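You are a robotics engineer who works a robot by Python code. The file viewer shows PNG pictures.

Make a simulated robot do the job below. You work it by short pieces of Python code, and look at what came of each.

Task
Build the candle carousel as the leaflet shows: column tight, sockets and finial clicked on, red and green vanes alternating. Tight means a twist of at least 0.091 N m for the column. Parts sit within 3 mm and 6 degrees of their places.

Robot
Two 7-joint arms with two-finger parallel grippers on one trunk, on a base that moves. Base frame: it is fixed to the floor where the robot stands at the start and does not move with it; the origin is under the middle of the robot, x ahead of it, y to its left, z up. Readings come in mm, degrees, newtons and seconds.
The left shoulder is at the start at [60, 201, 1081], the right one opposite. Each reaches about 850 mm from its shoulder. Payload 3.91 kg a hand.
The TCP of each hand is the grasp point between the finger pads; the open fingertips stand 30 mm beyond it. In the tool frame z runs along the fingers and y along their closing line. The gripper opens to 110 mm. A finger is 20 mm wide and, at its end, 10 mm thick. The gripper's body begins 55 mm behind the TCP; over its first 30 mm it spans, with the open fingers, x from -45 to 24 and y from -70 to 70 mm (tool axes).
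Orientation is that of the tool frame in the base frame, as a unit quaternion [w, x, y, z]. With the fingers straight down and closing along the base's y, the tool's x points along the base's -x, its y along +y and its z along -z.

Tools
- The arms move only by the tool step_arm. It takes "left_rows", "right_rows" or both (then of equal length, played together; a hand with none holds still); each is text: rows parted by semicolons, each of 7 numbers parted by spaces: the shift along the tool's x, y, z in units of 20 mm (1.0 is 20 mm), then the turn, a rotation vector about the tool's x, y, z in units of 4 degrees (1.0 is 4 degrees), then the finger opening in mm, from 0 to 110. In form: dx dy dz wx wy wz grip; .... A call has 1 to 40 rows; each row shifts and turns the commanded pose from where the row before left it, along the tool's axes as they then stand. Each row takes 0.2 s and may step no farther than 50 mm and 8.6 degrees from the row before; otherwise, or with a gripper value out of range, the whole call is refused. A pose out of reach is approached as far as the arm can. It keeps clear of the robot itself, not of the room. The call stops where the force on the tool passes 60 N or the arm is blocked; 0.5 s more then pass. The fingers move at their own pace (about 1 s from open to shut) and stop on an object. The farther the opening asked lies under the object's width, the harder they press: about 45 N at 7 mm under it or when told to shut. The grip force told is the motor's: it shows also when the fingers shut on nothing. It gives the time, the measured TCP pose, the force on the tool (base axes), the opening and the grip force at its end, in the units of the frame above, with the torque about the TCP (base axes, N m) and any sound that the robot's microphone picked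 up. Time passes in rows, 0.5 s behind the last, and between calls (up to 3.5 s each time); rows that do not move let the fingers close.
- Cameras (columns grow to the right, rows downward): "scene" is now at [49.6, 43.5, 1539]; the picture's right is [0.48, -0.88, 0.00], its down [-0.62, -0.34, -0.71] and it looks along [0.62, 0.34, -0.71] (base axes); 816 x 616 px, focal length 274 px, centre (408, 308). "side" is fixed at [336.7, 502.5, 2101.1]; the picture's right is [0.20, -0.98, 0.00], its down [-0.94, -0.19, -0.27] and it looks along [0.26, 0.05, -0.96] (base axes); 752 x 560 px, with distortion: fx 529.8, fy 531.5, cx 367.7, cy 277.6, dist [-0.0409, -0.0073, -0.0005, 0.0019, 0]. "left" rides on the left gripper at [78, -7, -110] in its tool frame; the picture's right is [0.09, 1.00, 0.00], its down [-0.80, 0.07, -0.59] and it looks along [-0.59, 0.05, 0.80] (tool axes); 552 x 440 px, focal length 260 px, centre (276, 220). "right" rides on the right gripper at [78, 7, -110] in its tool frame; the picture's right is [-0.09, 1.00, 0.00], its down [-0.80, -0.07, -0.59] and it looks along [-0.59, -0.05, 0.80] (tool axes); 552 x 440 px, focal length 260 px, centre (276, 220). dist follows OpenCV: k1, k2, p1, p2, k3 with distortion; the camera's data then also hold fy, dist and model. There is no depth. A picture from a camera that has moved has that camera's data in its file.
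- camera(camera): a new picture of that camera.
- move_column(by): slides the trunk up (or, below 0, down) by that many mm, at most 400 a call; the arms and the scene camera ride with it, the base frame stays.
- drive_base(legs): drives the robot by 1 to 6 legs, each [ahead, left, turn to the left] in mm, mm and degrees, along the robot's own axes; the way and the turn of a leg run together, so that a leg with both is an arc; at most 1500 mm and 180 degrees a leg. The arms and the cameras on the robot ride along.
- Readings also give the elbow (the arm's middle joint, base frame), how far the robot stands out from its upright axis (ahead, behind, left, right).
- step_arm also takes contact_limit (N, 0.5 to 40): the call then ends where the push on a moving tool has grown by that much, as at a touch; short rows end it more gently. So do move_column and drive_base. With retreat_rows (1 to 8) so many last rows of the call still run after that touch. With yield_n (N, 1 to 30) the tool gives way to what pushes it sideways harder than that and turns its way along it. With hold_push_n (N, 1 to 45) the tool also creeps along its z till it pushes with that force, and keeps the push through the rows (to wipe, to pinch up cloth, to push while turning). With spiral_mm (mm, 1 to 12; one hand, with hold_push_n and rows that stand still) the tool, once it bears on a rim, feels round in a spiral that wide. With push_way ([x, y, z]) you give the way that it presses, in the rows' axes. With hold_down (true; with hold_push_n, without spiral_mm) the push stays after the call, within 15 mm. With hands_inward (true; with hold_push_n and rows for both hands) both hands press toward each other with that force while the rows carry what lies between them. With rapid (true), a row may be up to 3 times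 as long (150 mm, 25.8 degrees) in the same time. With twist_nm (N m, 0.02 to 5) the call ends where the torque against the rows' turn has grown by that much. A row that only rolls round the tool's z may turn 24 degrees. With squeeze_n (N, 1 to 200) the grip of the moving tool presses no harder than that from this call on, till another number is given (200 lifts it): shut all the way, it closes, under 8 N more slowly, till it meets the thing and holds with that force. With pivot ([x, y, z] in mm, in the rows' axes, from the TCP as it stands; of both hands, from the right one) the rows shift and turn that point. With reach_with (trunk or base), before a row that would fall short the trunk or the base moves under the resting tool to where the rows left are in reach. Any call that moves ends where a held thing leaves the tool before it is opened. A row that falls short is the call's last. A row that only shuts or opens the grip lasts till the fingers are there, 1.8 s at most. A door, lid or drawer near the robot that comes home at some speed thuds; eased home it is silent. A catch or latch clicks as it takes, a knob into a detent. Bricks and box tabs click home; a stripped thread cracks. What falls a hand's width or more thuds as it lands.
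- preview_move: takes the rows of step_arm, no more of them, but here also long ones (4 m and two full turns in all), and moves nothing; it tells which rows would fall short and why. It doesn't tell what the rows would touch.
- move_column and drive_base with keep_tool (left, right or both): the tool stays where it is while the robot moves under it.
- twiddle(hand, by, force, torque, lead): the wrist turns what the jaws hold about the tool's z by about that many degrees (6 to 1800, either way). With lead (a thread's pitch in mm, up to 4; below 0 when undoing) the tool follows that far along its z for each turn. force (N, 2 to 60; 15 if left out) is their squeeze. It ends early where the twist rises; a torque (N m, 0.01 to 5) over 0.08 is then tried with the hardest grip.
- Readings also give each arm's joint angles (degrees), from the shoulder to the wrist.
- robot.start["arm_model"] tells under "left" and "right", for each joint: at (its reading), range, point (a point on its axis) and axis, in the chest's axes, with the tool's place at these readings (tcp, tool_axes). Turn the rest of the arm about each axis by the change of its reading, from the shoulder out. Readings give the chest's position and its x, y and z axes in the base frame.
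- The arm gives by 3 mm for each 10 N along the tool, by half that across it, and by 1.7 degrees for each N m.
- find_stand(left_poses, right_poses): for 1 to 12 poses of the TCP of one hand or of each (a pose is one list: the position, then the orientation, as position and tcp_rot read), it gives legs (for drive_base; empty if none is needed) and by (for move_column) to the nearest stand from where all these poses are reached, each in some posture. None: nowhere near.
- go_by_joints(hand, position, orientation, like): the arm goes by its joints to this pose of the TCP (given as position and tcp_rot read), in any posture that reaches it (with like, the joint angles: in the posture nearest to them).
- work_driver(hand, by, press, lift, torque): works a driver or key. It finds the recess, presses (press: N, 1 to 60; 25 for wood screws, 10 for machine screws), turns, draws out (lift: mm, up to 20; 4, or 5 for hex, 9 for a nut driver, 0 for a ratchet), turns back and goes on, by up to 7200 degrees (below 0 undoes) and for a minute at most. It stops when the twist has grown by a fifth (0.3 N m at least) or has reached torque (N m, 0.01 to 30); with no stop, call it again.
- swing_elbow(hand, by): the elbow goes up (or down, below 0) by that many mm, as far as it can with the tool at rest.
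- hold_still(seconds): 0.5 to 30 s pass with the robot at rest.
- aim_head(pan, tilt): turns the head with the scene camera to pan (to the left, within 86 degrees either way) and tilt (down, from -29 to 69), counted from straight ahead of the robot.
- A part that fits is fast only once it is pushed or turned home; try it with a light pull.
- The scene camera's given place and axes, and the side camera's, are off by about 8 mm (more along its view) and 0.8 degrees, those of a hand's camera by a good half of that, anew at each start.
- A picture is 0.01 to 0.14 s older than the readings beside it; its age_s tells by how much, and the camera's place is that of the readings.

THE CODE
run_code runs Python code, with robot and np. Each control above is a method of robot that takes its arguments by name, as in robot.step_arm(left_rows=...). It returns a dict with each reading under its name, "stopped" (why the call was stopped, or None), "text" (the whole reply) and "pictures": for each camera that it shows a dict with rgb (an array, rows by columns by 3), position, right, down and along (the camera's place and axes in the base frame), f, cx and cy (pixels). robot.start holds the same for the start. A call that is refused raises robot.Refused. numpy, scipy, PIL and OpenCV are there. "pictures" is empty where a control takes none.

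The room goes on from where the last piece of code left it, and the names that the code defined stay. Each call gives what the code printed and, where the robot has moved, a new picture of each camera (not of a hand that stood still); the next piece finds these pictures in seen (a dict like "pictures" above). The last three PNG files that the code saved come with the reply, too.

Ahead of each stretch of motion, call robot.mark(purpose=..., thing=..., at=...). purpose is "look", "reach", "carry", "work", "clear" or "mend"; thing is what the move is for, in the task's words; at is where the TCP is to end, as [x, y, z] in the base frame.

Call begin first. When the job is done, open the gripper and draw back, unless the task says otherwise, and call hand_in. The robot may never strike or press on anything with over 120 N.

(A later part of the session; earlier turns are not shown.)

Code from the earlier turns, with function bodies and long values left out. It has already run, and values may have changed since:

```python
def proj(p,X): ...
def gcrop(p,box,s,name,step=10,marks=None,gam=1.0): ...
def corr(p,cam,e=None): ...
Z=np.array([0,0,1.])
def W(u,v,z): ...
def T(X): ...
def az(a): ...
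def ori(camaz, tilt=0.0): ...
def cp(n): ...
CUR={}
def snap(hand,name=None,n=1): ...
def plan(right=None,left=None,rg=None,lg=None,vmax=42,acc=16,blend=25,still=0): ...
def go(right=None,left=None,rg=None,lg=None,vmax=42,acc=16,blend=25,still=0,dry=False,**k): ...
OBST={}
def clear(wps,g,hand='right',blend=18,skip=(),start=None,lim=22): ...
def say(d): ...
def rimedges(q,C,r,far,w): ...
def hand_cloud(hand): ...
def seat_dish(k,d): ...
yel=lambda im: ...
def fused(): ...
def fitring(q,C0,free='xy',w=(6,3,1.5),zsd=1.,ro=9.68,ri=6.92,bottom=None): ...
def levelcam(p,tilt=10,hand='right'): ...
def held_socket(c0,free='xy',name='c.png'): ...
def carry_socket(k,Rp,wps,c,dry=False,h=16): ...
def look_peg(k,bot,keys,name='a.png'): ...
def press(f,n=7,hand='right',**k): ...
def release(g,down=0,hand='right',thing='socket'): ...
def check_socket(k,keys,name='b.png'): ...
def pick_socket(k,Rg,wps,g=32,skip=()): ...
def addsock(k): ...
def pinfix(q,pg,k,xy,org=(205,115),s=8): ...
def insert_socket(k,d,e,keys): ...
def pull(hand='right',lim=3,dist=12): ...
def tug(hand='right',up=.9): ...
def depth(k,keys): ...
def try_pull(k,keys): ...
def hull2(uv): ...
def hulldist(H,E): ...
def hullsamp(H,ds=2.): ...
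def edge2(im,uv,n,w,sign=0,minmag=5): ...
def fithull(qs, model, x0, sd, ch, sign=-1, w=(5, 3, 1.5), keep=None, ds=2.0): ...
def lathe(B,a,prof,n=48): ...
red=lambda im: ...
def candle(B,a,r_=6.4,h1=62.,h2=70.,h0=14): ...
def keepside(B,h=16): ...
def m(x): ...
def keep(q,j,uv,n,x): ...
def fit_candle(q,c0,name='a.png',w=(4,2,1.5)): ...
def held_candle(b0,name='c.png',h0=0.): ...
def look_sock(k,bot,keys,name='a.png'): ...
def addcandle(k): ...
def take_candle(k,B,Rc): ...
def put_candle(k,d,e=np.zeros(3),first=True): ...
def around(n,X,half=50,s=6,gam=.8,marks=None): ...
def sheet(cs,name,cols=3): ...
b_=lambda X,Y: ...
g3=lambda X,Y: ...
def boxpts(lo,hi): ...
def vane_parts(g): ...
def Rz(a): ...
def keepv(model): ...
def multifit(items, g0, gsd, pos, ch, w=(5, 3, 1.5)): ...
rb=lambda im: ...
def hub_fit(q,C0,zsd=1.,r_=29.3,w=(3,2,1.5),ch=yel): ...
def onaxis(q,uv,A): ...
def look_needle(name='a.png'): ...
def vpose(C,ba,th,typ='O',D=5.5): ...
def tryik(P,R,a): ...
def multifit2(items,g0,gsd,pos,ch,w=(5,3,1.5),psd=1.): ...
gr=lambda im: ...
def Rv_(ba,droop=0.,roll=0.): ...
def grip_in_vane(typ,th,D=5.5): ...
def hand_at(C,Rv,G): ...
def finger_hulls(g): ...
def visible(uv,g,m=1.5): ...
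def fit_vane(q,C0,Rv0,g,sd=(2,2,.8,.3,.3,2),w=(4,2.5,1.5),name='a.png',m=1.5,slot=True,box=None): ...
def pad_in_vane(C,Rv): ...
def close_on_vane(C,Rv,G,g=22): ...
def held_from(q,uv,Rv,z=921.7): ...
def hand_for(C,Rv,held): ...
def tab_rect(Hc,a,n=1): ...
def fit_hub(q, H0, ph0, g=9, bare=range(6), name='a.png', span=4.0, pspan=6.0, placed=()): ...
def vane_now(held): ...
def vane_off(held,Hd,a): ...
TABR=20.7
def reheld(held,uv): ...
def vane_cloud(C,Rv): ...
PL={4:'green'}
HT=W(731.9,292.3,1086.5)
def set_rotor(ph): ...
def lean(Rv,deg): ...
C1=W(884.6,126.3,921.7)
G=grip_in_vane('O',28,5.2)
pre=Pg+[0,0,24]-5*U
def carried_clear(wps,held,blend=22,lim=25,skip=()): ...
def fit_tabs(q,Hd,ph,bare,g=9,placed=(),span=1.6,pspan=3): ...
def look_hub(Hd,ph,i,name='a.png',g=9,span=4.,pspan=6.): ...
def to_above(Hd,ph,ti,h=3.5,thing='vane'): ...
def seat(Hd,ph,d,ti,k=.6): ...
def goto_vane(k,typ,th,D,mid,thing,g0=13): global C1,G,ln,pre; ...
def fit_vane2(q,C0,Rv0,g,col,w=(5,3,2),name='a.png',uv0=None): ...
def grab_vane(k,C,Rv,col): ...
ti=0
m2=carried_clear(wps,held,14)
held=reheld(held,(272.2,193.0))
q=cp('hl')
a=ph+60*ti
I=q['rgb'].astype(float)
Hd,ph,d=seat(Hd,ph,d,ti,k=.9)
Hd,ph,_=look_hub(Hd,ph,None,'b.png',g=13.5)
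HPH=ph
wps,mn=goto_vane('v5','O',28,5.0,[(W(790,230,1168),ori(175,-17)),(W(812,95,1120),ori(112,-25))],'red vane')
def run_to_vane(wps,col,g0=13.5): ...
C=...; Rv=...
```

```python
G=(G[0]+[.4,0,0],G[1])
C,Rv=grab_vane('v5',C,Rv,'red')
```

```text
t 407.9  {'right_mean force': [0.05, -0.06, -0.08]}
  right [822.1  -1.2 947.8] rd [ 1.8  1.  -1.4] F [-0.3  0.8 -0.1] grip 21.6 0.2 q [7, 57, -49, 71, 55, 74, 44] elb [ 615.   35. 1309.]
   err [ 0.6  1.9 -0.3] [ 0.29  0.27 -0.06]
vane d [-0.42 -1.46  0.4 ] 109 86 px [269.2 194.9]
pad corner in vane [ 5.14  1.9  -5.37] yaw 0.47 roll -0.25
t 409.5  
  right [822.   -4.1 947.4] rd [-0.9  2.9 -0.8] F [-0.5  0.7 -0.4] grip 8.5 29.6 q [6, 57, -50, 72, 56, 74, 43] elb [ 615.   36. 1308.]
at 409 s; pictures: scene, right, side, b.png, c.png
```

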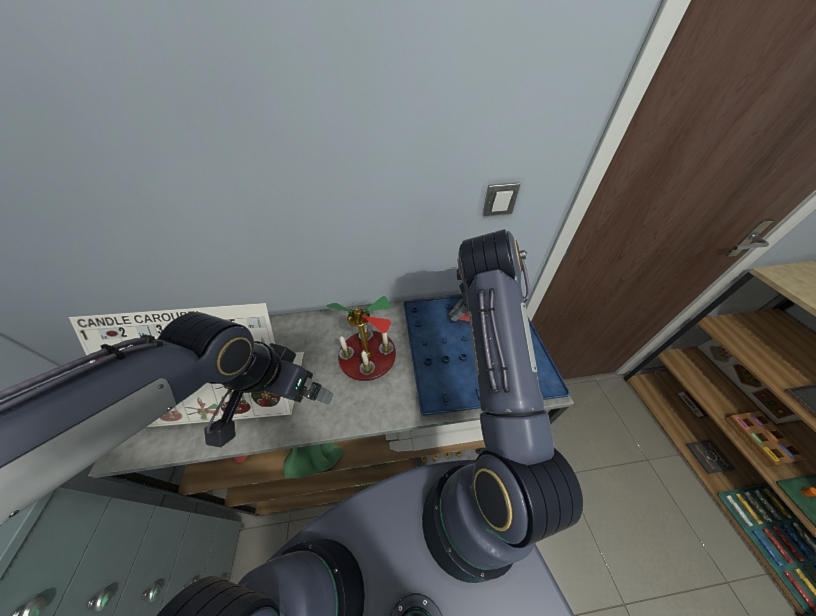

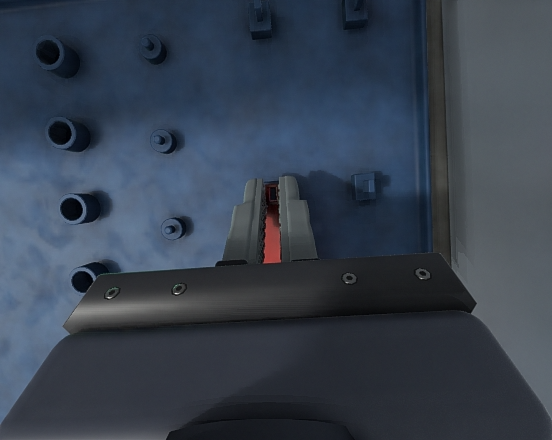

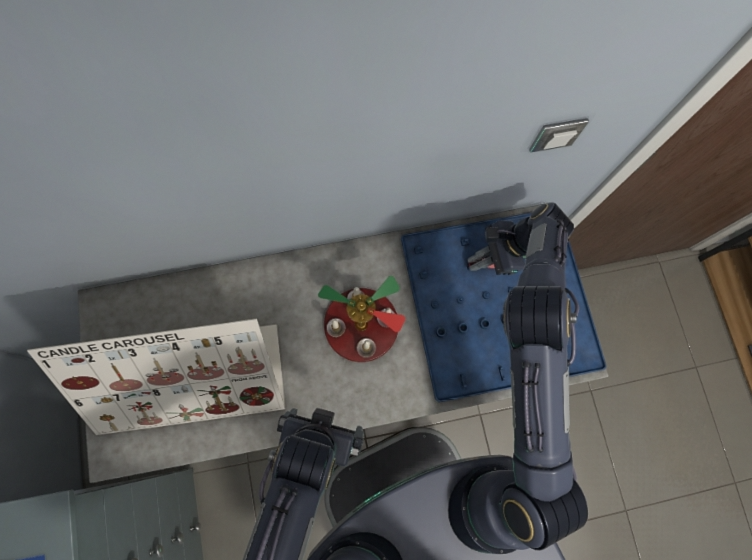

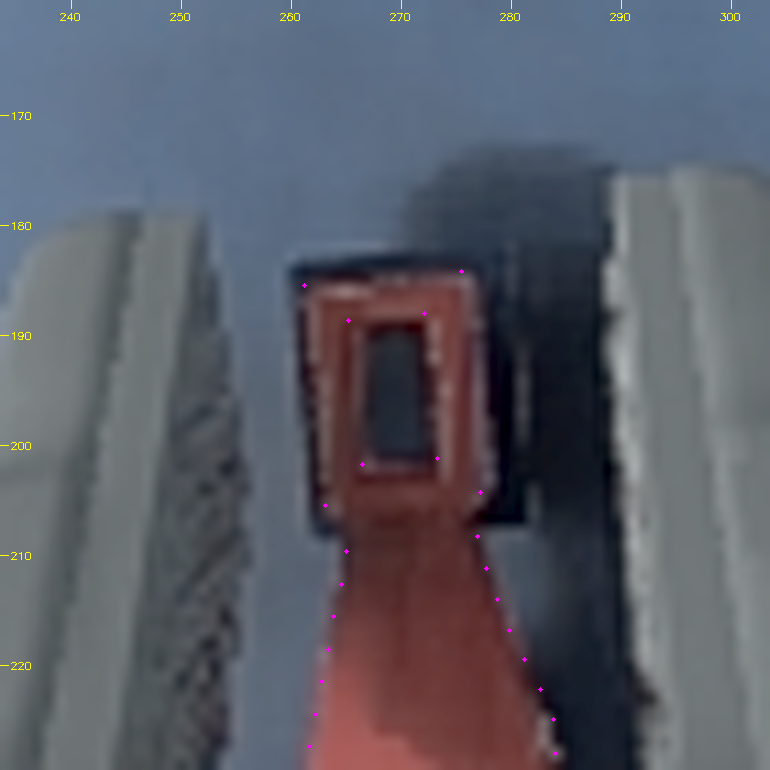

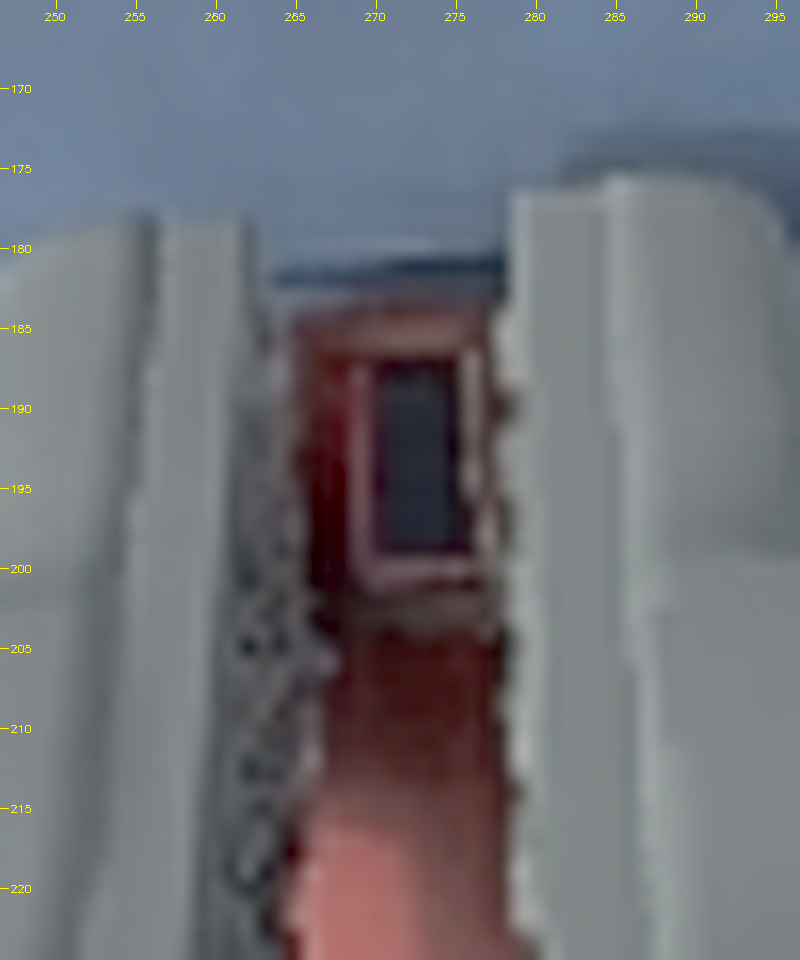

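```python
held=held_from(cp('v5c'),(272.3,193.4),Rv_(270,3));OBST.pop('v5')
ti=1;ba=HPH+60*ti
Ph,Rh=hand_for(HT+TABR*az(ba)+[0,0,27],Rv_(ba),held);P,R=CUR['right']
wps=[(P+[0,0,30],R),(W(805,70,1090),ori(125,-24)),(W(765,200,1168),ori(205,-17)),(Ph+[0,0,28]+16*az(330),ori(282,-24)),(Ph,Rh)]
mn=clear(wps,9,blend=18,lim=60);m2=carried_clear(wps,held,18);go(right=wps,dry=True,blend=18,vmax=32,acc=8)
if mn>10 and m2>8:
    robot.mark(purpose='carry',thing='red vane',at=Ph.tolist())
    r=go(right=wps,vmax=32,acc=8,still=2,blend=18)
    Hd,ph,d=look_hub(HT,HPH,ti)
```

```text
held C [-1.26  0.09 29.29]
clear {'column': (28.4, 'finger-1', 1.0), 'wall': (33.9, 'wrist', 0.29), 'hub': (17.4, 'finger-1', 1.0), 'v6': (54.1, 'motor', 0.0), 't4': (41.1, 'finger-1', 1.0), 't3': (35.7, 'finger+1', 1.0), 't0': (25.6, 'finger-1', 1.0)}
carried {'column': (19.0, 1.0), 'hub': (12.5, 1.0), 't0': (20.0, 1.0)}
Traceback (most recent call last):
  File "code160", line 5, in <module>
    mn=clear(wps,9,blend=18,lim=60);m2=carried_clear(wps,held,18);go(right=wps,dry=True,blend=18,vmax=32,acc=8)
                                                                  ~~^^^^^^^^^^^^^^^^^^^^^^^^^^^^^^^^^^^^^^^^^^^
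  File "code14", line 71, in go
    print(len(list(kw.values())[0].split(';')),'rows;',robot.preview_move(**kw)['text']);return sm
                                                       ~~~~~~~~~~~~~~~~~~^^^^^^
Refused: the rows must be a list of 1 to 40 entries
at 409 s; pictures: none, as the robot has not moved
```

```python
for vm in(36,40,42):
    kw,sm=plan(wps,None,None,None,vm,10,18,2);print(vm,len(kw['right_rows'].split(';')))
```

```text
36 38
40 35
42 34
at 409 s; pictures: none, as the robot has not moved
```

```python
kw,sm=plan(wps,None,None,None,42,9,18,2);txt=robot.preview_move(**kw)['text'];print(txt)
if 'every row' in txt:
    robot.mark(purpose='carry',thing='red vane',at=Ph.tolist())
    r=go(right=wps,vmax=42,acc=9,still=2,blend=18)
    Hd,ph,d=look_hub(HT,HPH,ti)
```

```text
every row is in reach
t 417.1  {'right_mean force': [0.15, 0.26, -0.07]}
  right [ 715.8  323.8 1139.3] rd [ 1.   0.7 -1.8] F [ 0.5  1.1 -0.6] grip 8.5 29.8 q [-50, 51, -29, 70, -22, 82, -68] elb [ 453.  214. 1413.]
   err [-1.4  1.5 -0.6] [-0.31  0.29 -0.27]
hub [ 732.15  292.01 1086.43] rim 58 52 phase 56.290733963713585 score 412 266
   tabs shift [-0.32 -0.16 -0.04] used [0, 2, 3, 4, 5]
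   tab from block foot: out -2.22 side -0.67 down 12.50; roll 0.4 droop 0.2 yaw -0.2
at 417 s; pictures: scene, right, side, a.png
```

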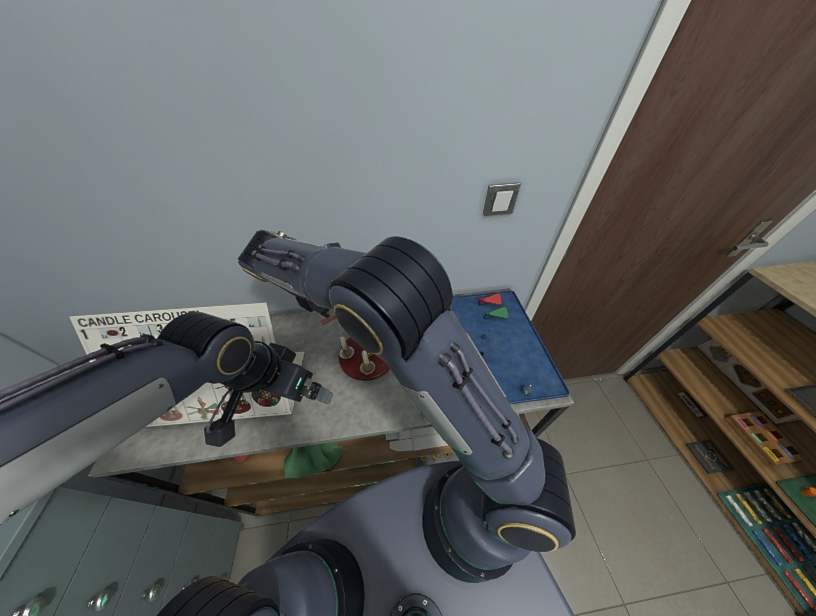

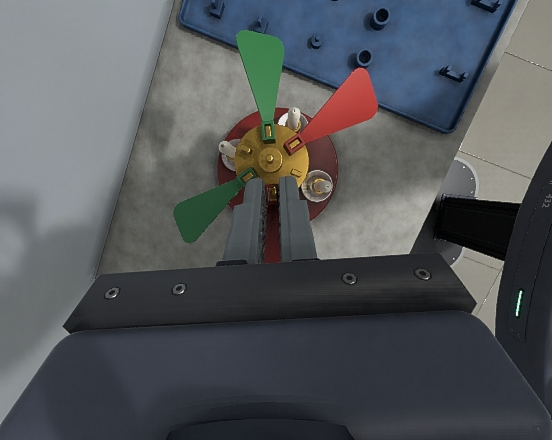

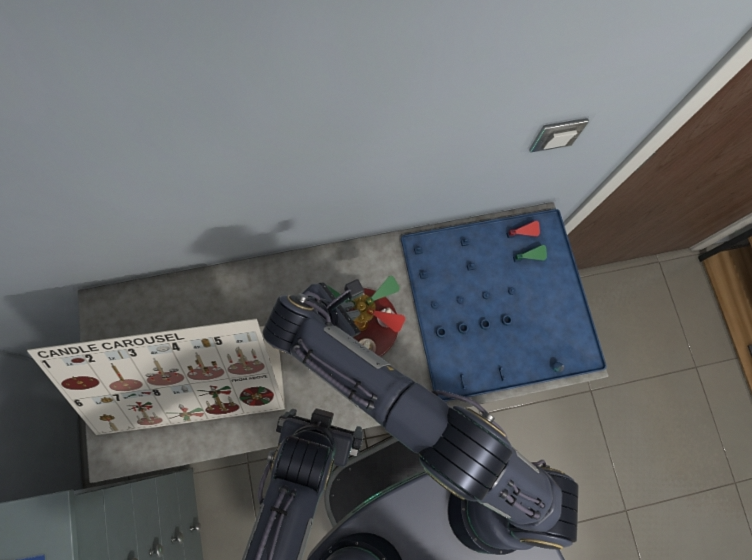

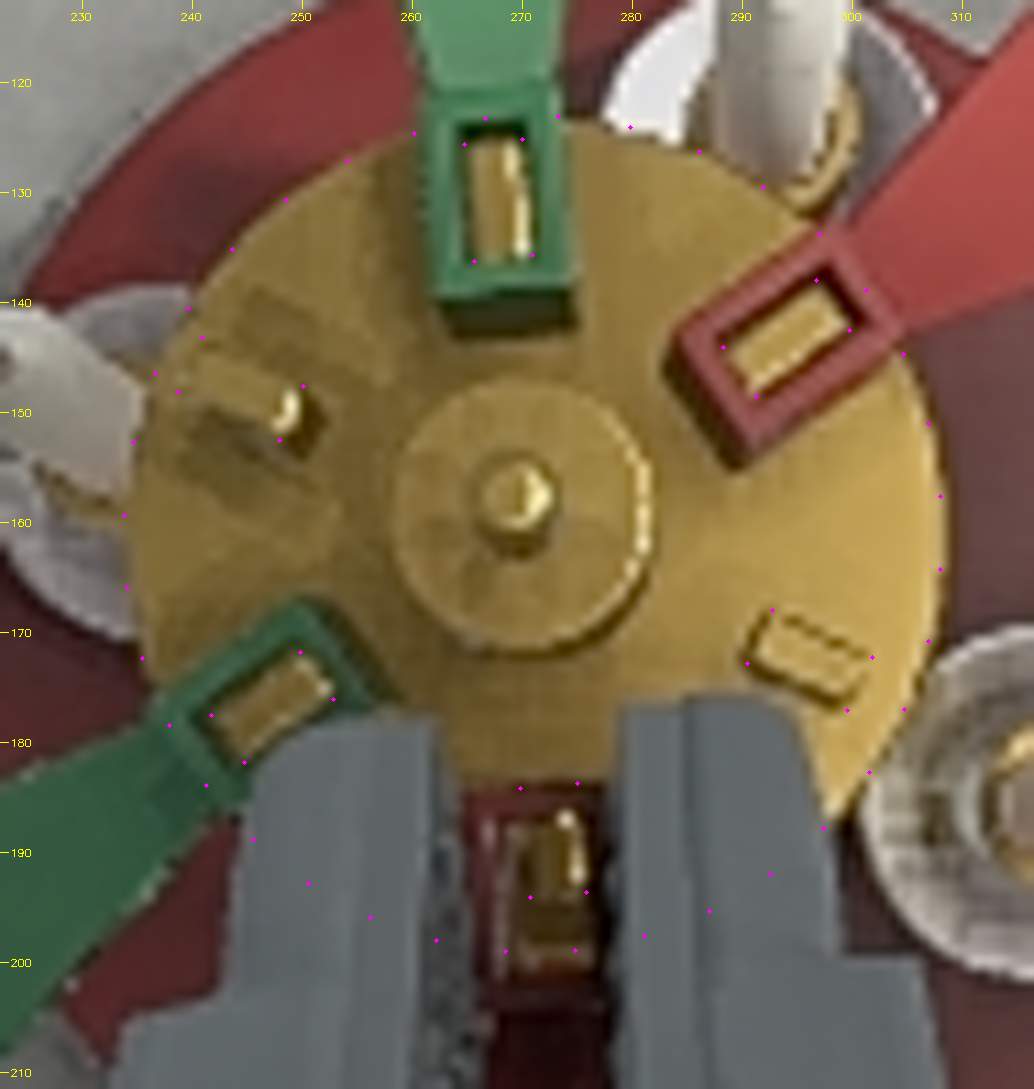

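```python
held=reheld(held,(272.3,193.7));d=vane_off(held,Hd,ph+60*ti)
def to_above(Hd,ph,ti,d,h=4.,thing='vane',k=.7):
    a=ph+60*ti;Ph,Rh=hand_for(Hd+TABR*az(a)+[0,0,14+h]-(1-k)*d*[1,1,0],Rv_(a),held)
    robot.mark(purpose='carry',thing=thing,at=(Ph-[0,0,14+h]).tolist())
    r=go(right=[(Ph,Rh)],vmax=8,acc=4,still=2);return look_hub(Hd,ph,ti,'a.png',pspan=3)
Hd,ph,d=to_above(Hd,ph,ti,d,thing='red vane')
if np.hypot(*d[:2])<1.1: Hd,ph,d=seat(Hd,ph,d,ti,k=.7)
```

```text
held C [-1.43  0.07 29.2 ]
   tab from block foot: out -2.41 side -0.66 down 12.50; roll 0.4 droop 0.2 yaw -0.2
t 418.0  {'right_mean force': [0.33, 0.34, 0.12]}
  right [ 716.3  322.1 1130.4] rd [-0.3  1.2 -1.5] F [0.7 0.2 0.4] grip 8.5 29.5 q [-50, 51, -29, 72, -22, 80, -67] elb [ 453.  214. 1413.]
   err [-0.4 -0.1 -0.4] [ 0.16 -0.15  0.32]
hub [ 732.34  291.87 1086.36] rim 58 55 phase 55.497182186675914 score 377 358
   tabs shift [-0.3  -0.37  1.08] used [0, 2, 3, 4, 5]
   tab from block foot: out -1.23 side -0.27 down 3.65; roll -0.2 droop -0.1 yaw -0.0
at 418 s; pictures: scene, right, side, a.png
```

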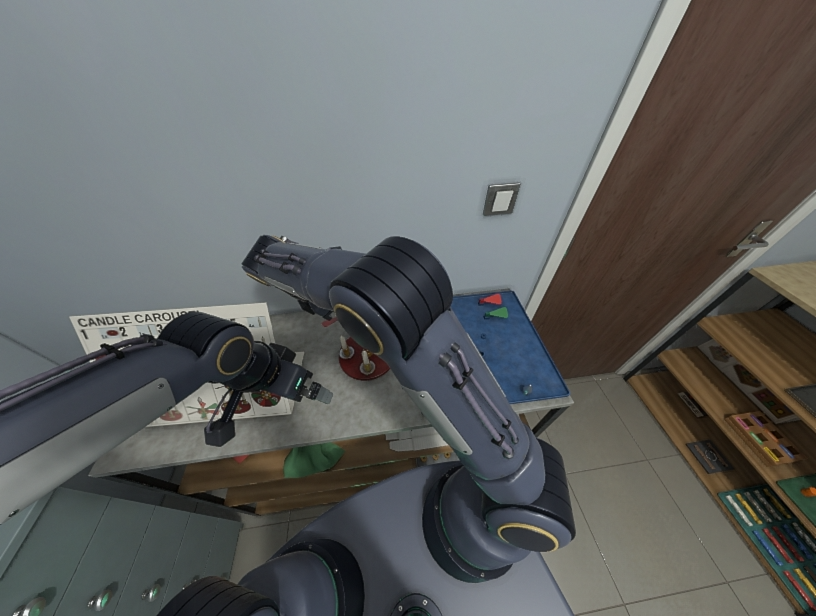

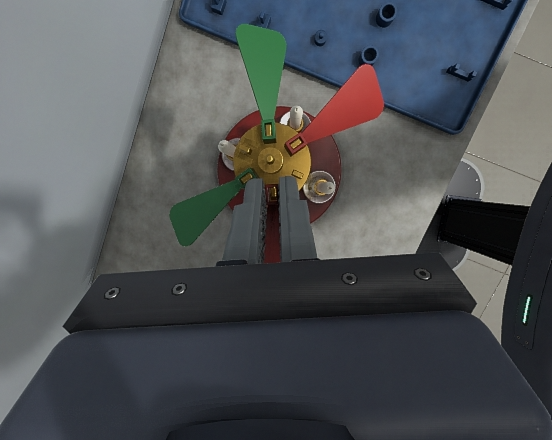

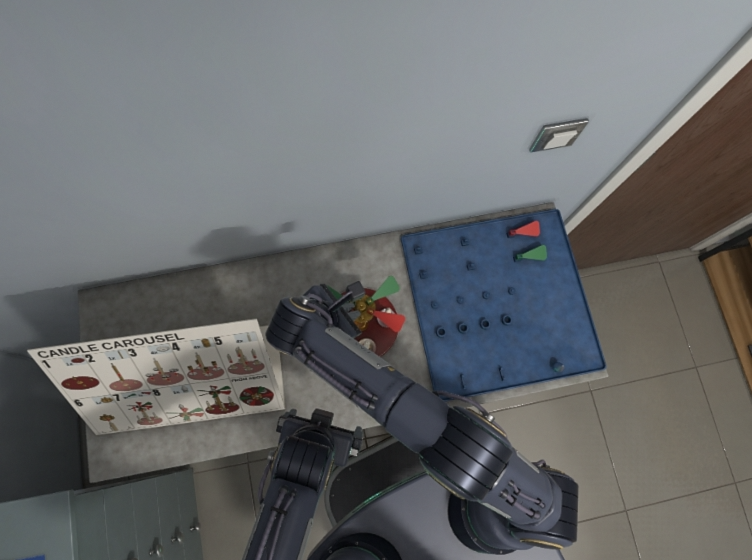

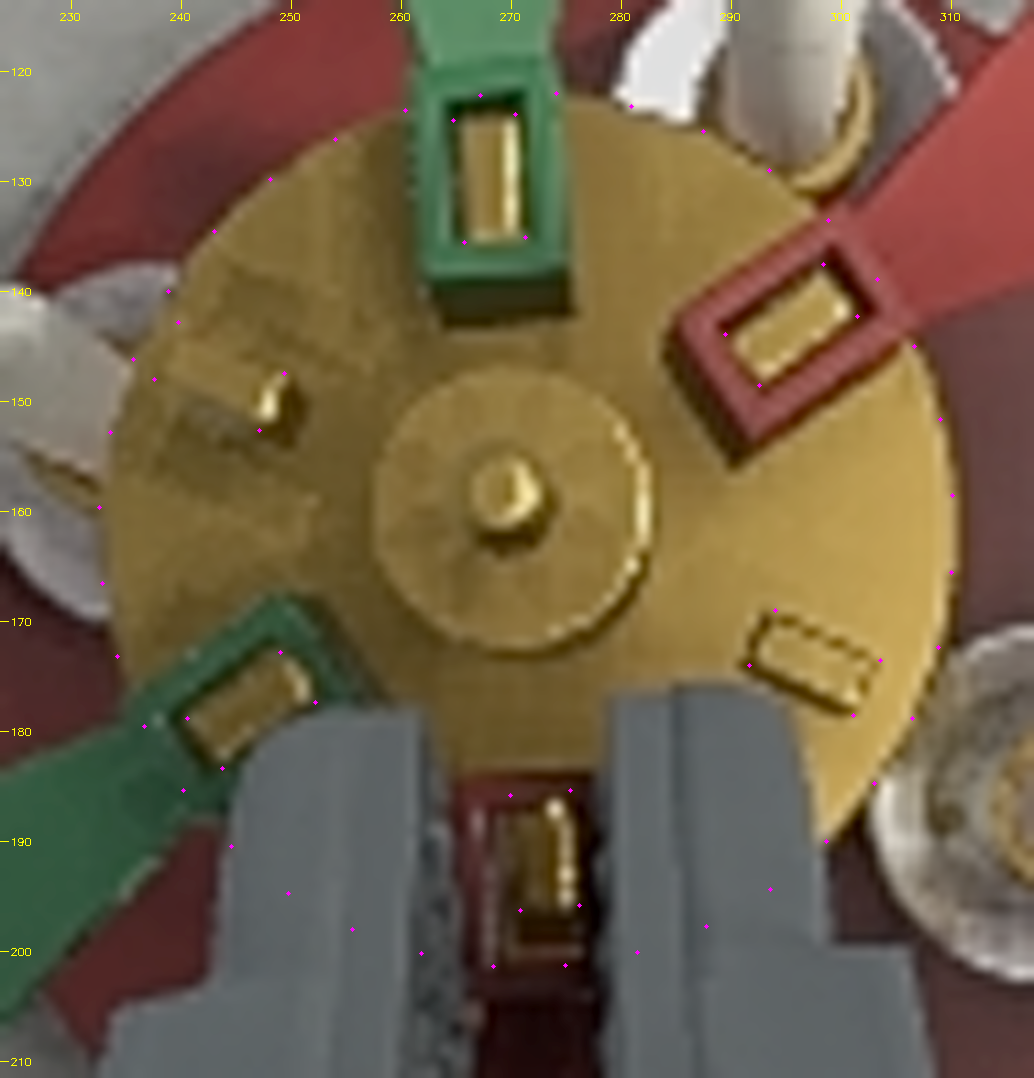

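```python
Hd,ph,d=seat(Hd,ph,d,ti,k=.85)
```

```text
t 421.0 STOP stopped in row 12 (right hand): the force on the tool changed by as much as was asked; the commanded pose now  
  right [ 717.1  321.2 1113.6] rd [ 0.1  1.6 -1.9] F [-0.5 -0.8  0.5] grip 8.5 29.8 q [-50, 52, -29, 74, -23, 77, -66] elb [ 455.  216. 1408.]
   sank 16.8 of 22.050603086387262
hub [ 731.99  291.16 1086.66] rim 58 54 phase 55.57976354396617 score 371 289
   tabs shift [-0.42  0.65  0.64] used [0, 2, 3, 4, 5]
   tab from block foot: out 0.52 side 0.15 down -13.46; roll -0.2 droop 0.1 yaw 0.4
at 421 s; pictures: scene, right, side, b.png
```

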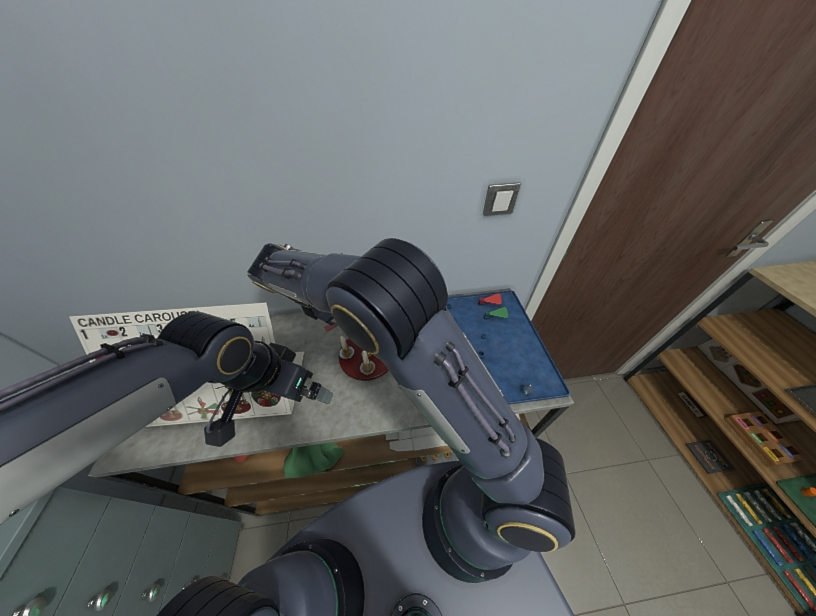

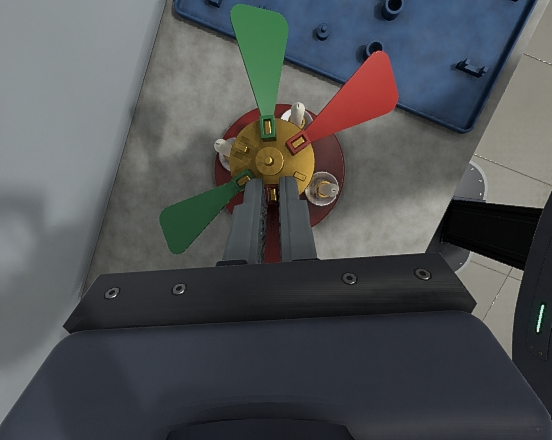

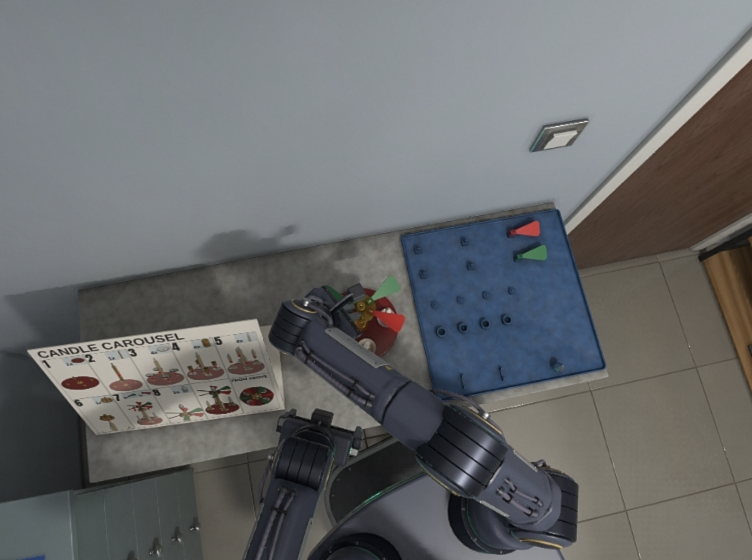

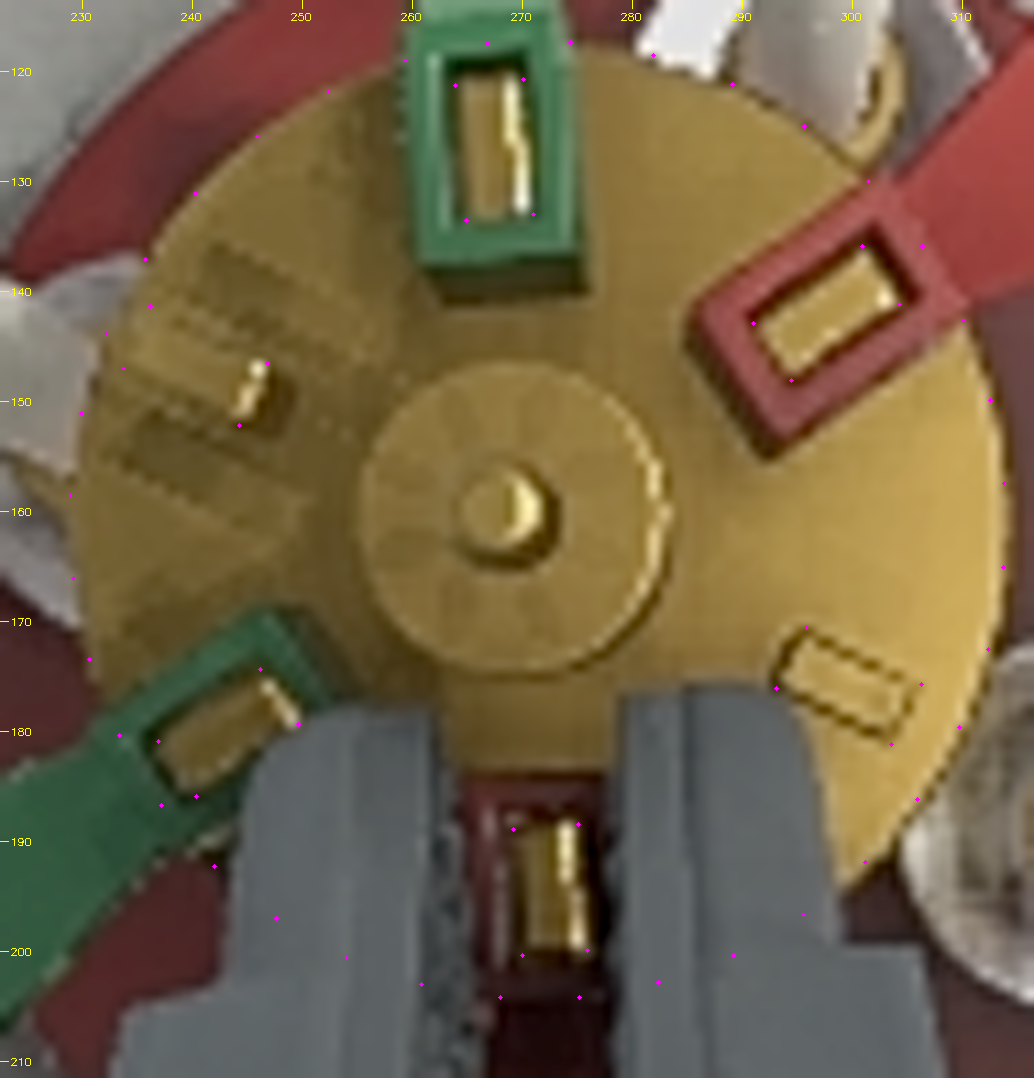

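```python
robot.mark(purpose='work',thing='red vane',at=(CUR['right'][0]-[0,0,1.5]).tolist())
r=press(5,5);Hd,ph,d=look_hub(Hd,ph,ti,'b.png',pspan=5)
```

```text
t 422.2  {'right_mean force': [1.06, -0.15, 3.8]}
  right [ 717.   322.  1111.9] rd [ 0.2  0.7 -0.7] F [ 0.3 -1.4  4.2] grip 8.5 29.2 q [-50, 52, -29, 74, -23, 77, -66] elb [ 458.  215. 1410.]
   sank 1.7
hub [ 732.18  292.23 1086.31] rim 57 52 phase 56.22303660237718 score 368 279
   tabs shift [-0.54  0.61 -0.37] used [0, 2, 3, 4, 5]
   tab from block foot: out 0.79 side -0.06 down -14.80; roll -0.4 droop 0.2 yaw 0.8
at 422 s; pictures: scene, side, b.png
```

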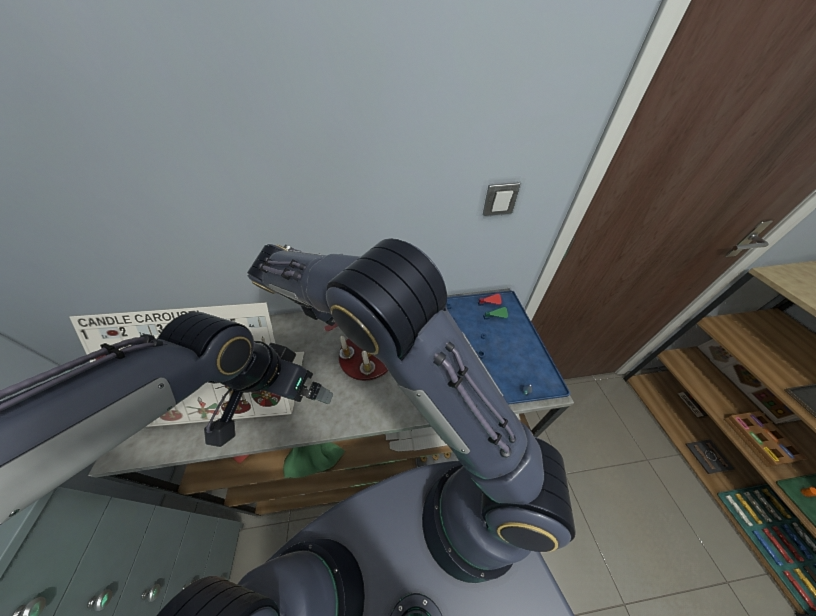

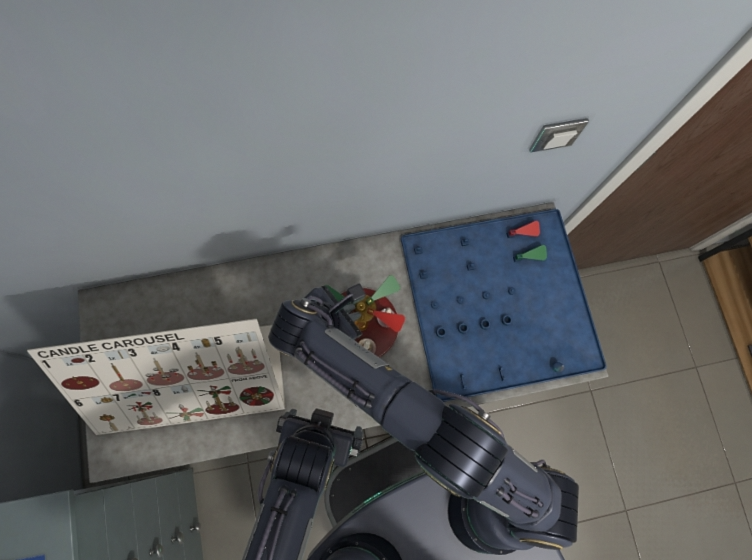

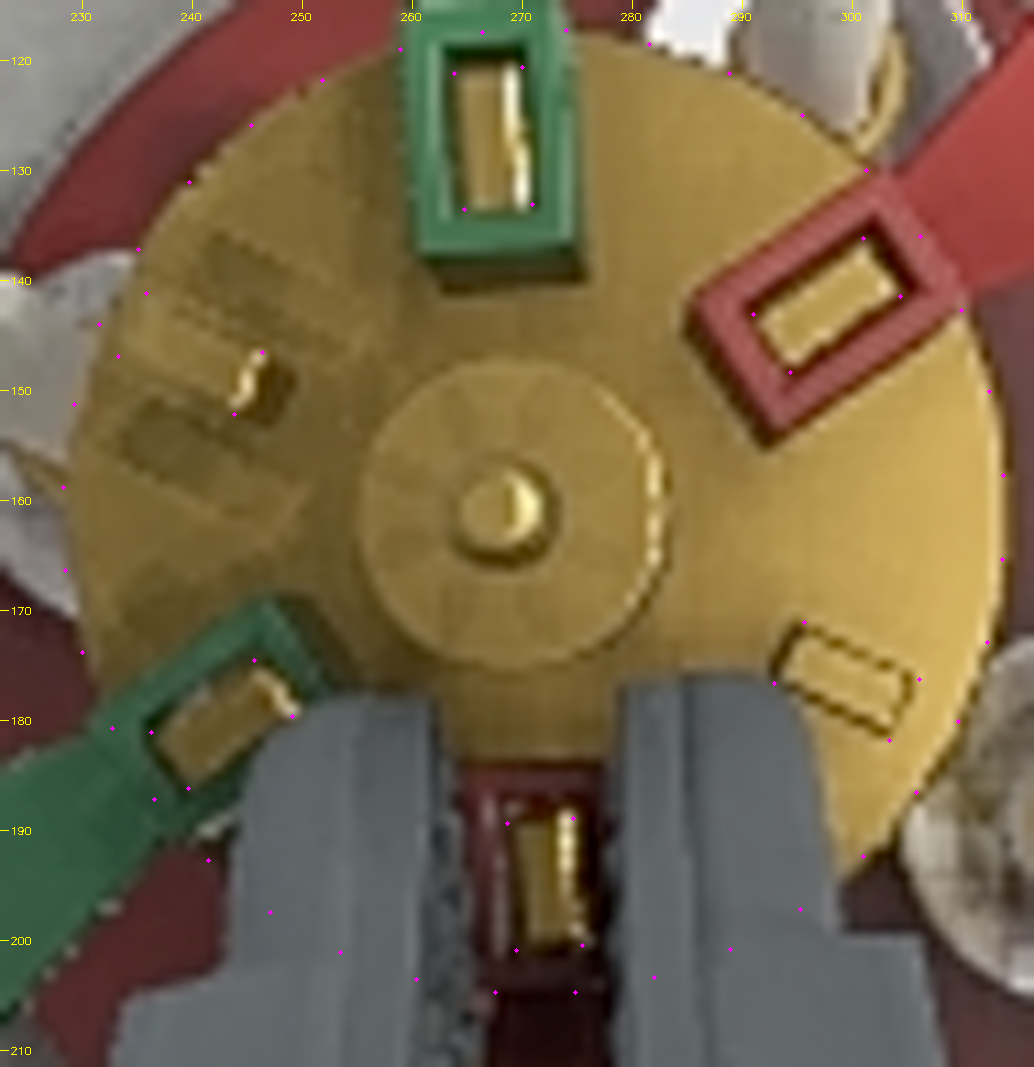

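```python
r=release(13,-1.0,thing='red vane');PL[1]='red'
Hd,ph,_=look_hub(Hd,ph,None,'c.png',g=13);HPH=ph;set_rotor(ph)
ps=robot.camera(camera='scene')['pictures']['scene'];pd=robot.camera(camera='side')['pictures']['side'];qs=corr(ps,'scene');qd=corr(pd,'side')
mk=[W(u,v,z) for u in(951,) for v in(-230,-260,-290,-320) for z in(1000,1100,1200,1300)]
gcrop(qd,(540,90,720,260),6,'a.png',marks=proj(qd,mk));gcrop(qs,(490,160,630,320),6,'b.png',marks=proj(qs,mk))
```

```text
t 423.2  
  right [ 716.3  321.3 1112.7] rd [ 1.1  0.9 -2.9] F [-0.1 -0.3  0.7] grip 12.6 0.1 q [-50, 52, -29, 74, -23, 77, -66] elb [ 455.  216. 1411.]
hub [ 732.85  291.15 1087.26] rim 55 49 phase 55.85293736511929 score 323 227
   tabs shift [-0.47  0.7  -0.3 ] used [0, 2, 3, 4, 5]
at 423 s; pictures: scene, right, side, c.png, a.png, b.png
```

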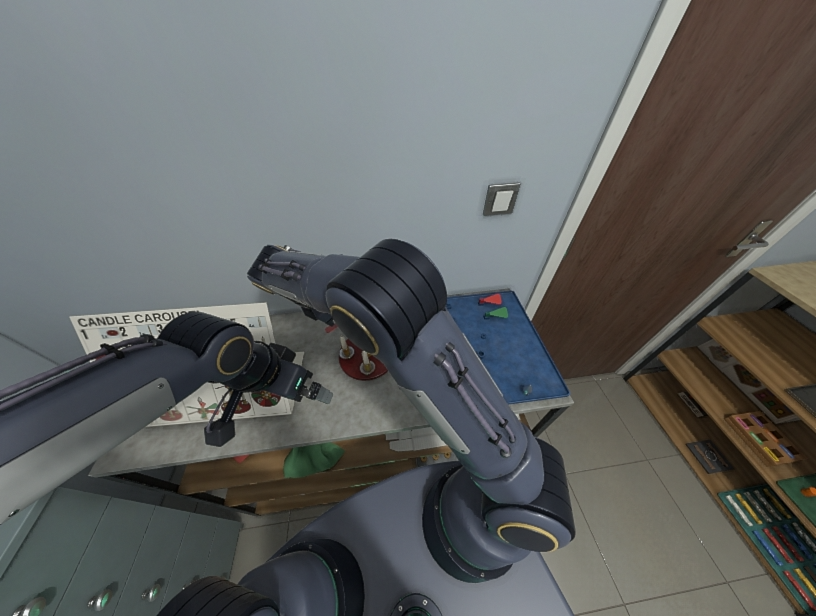

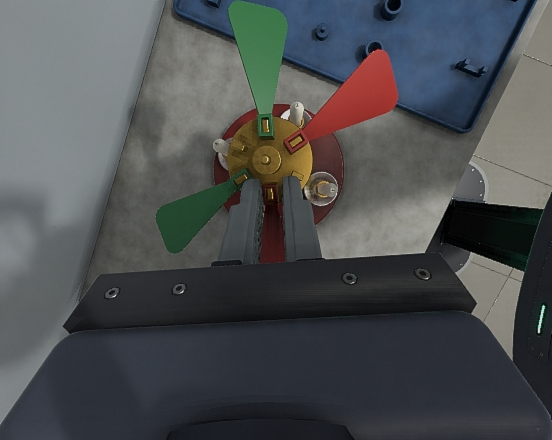

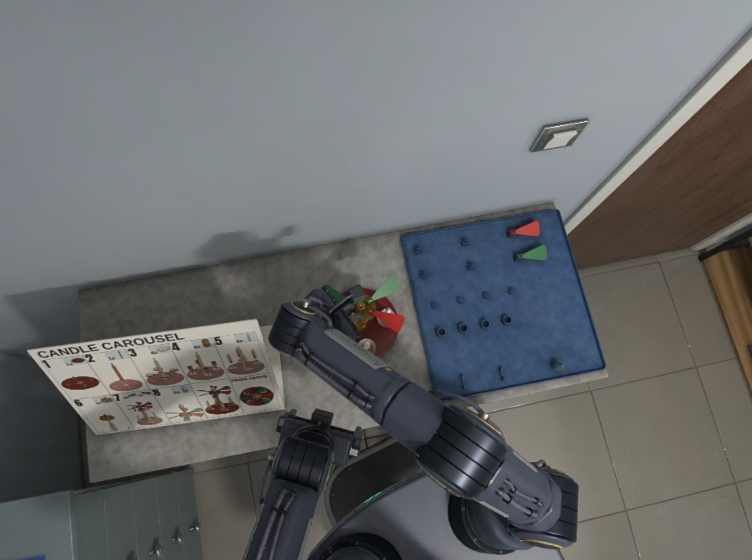

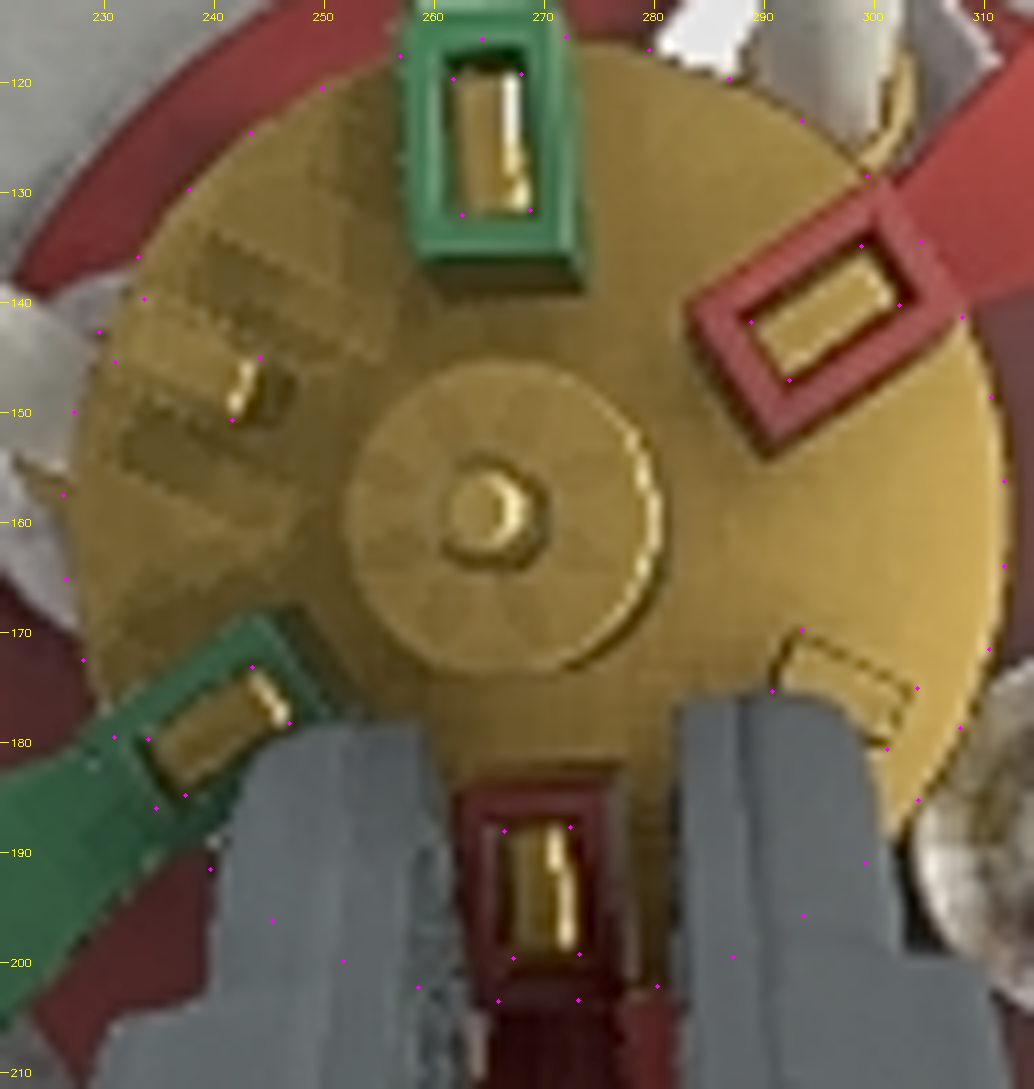

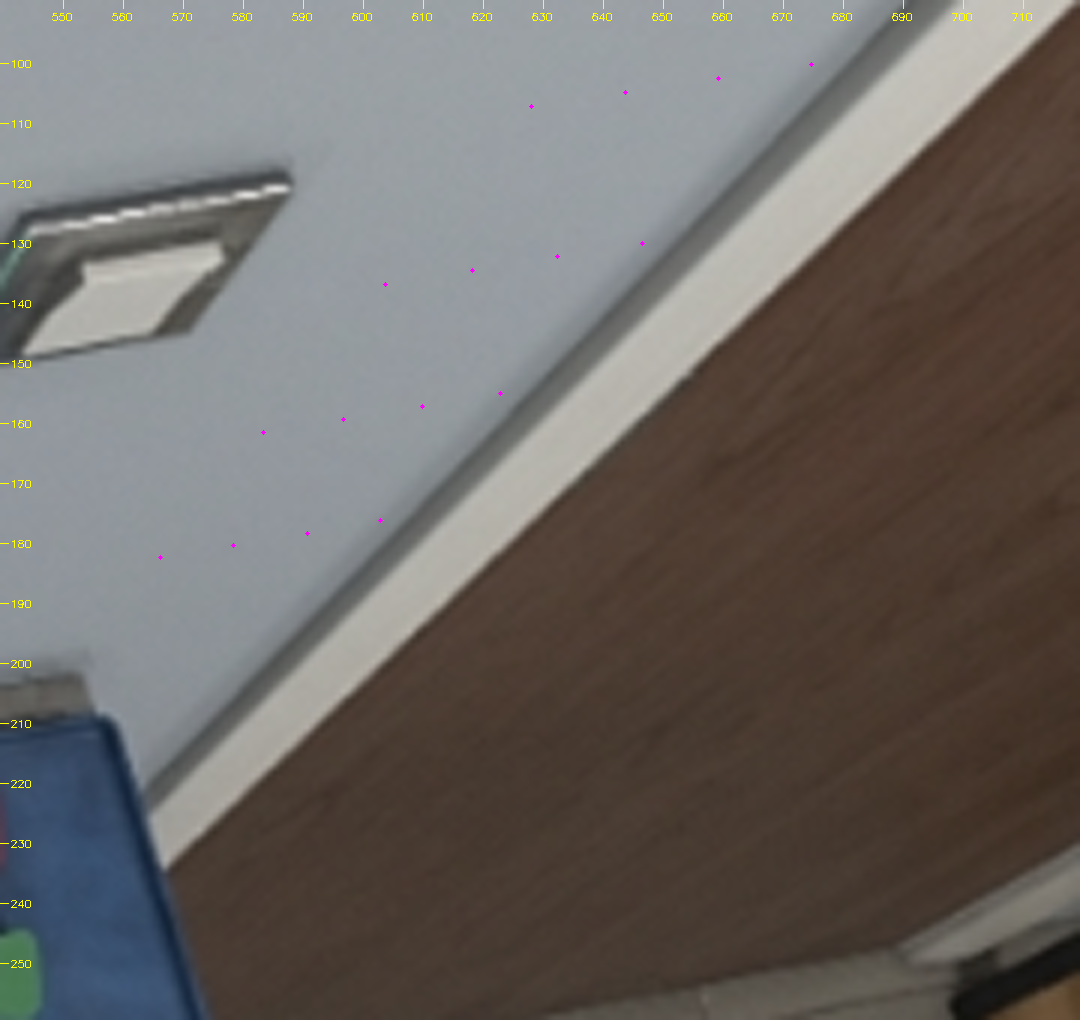

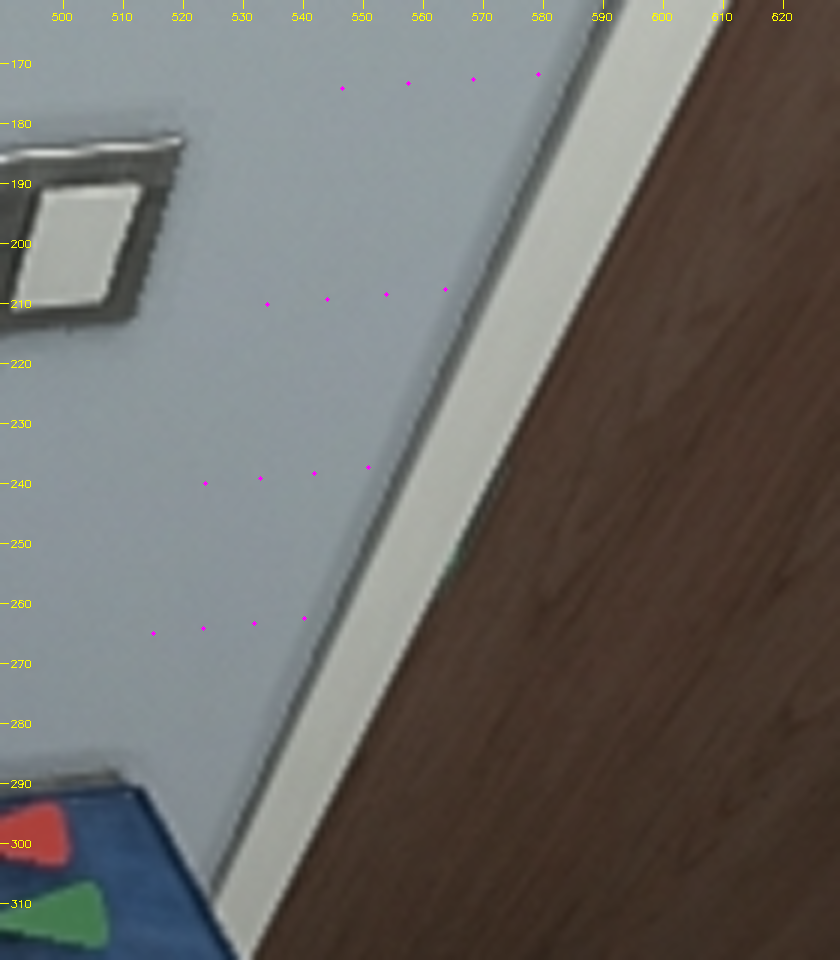

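```python
wps,mn=goto_vane('v3','O',25.5,3.25,[(W(760,210,1168),ori(215,-17)),(W(815,20,1120),ori(125,-24))],'red vane')
G=(G[0]+[.4,0,0],G[1])
OBST['switch']=np.array([[*W(936+1,v,z),1.] for v in range(-165,-70,6) for z in range(1195,1292,6)])
clear(wps,22,blend=22,lim=60,skip=[n for n in OBST if n!='switch'])
```

```text
clear {'column': (33.5, 'finger-1', 0.07), 'hub': (21.1, 'finger-1', 0.07), 'v3': (22.7, 'finger+1', 1.0), 'v6': (37.9, 'finger-1', 1.0), 't4': (39.6, 'finger-1', 0.12), 't3': (38.5, 'finger+1', 0.12), 't0': (35.5, 'finger-1', 0.0), 't1': (35.5, 'finger+1', 0.0)}
clear {'wall': (6.8, 'body', 1.0)}
32 rows; every row is in reach
clear {'switch': (13.7, 'wrist', 0.82)}
at 423 s; pictures: scene, side
```

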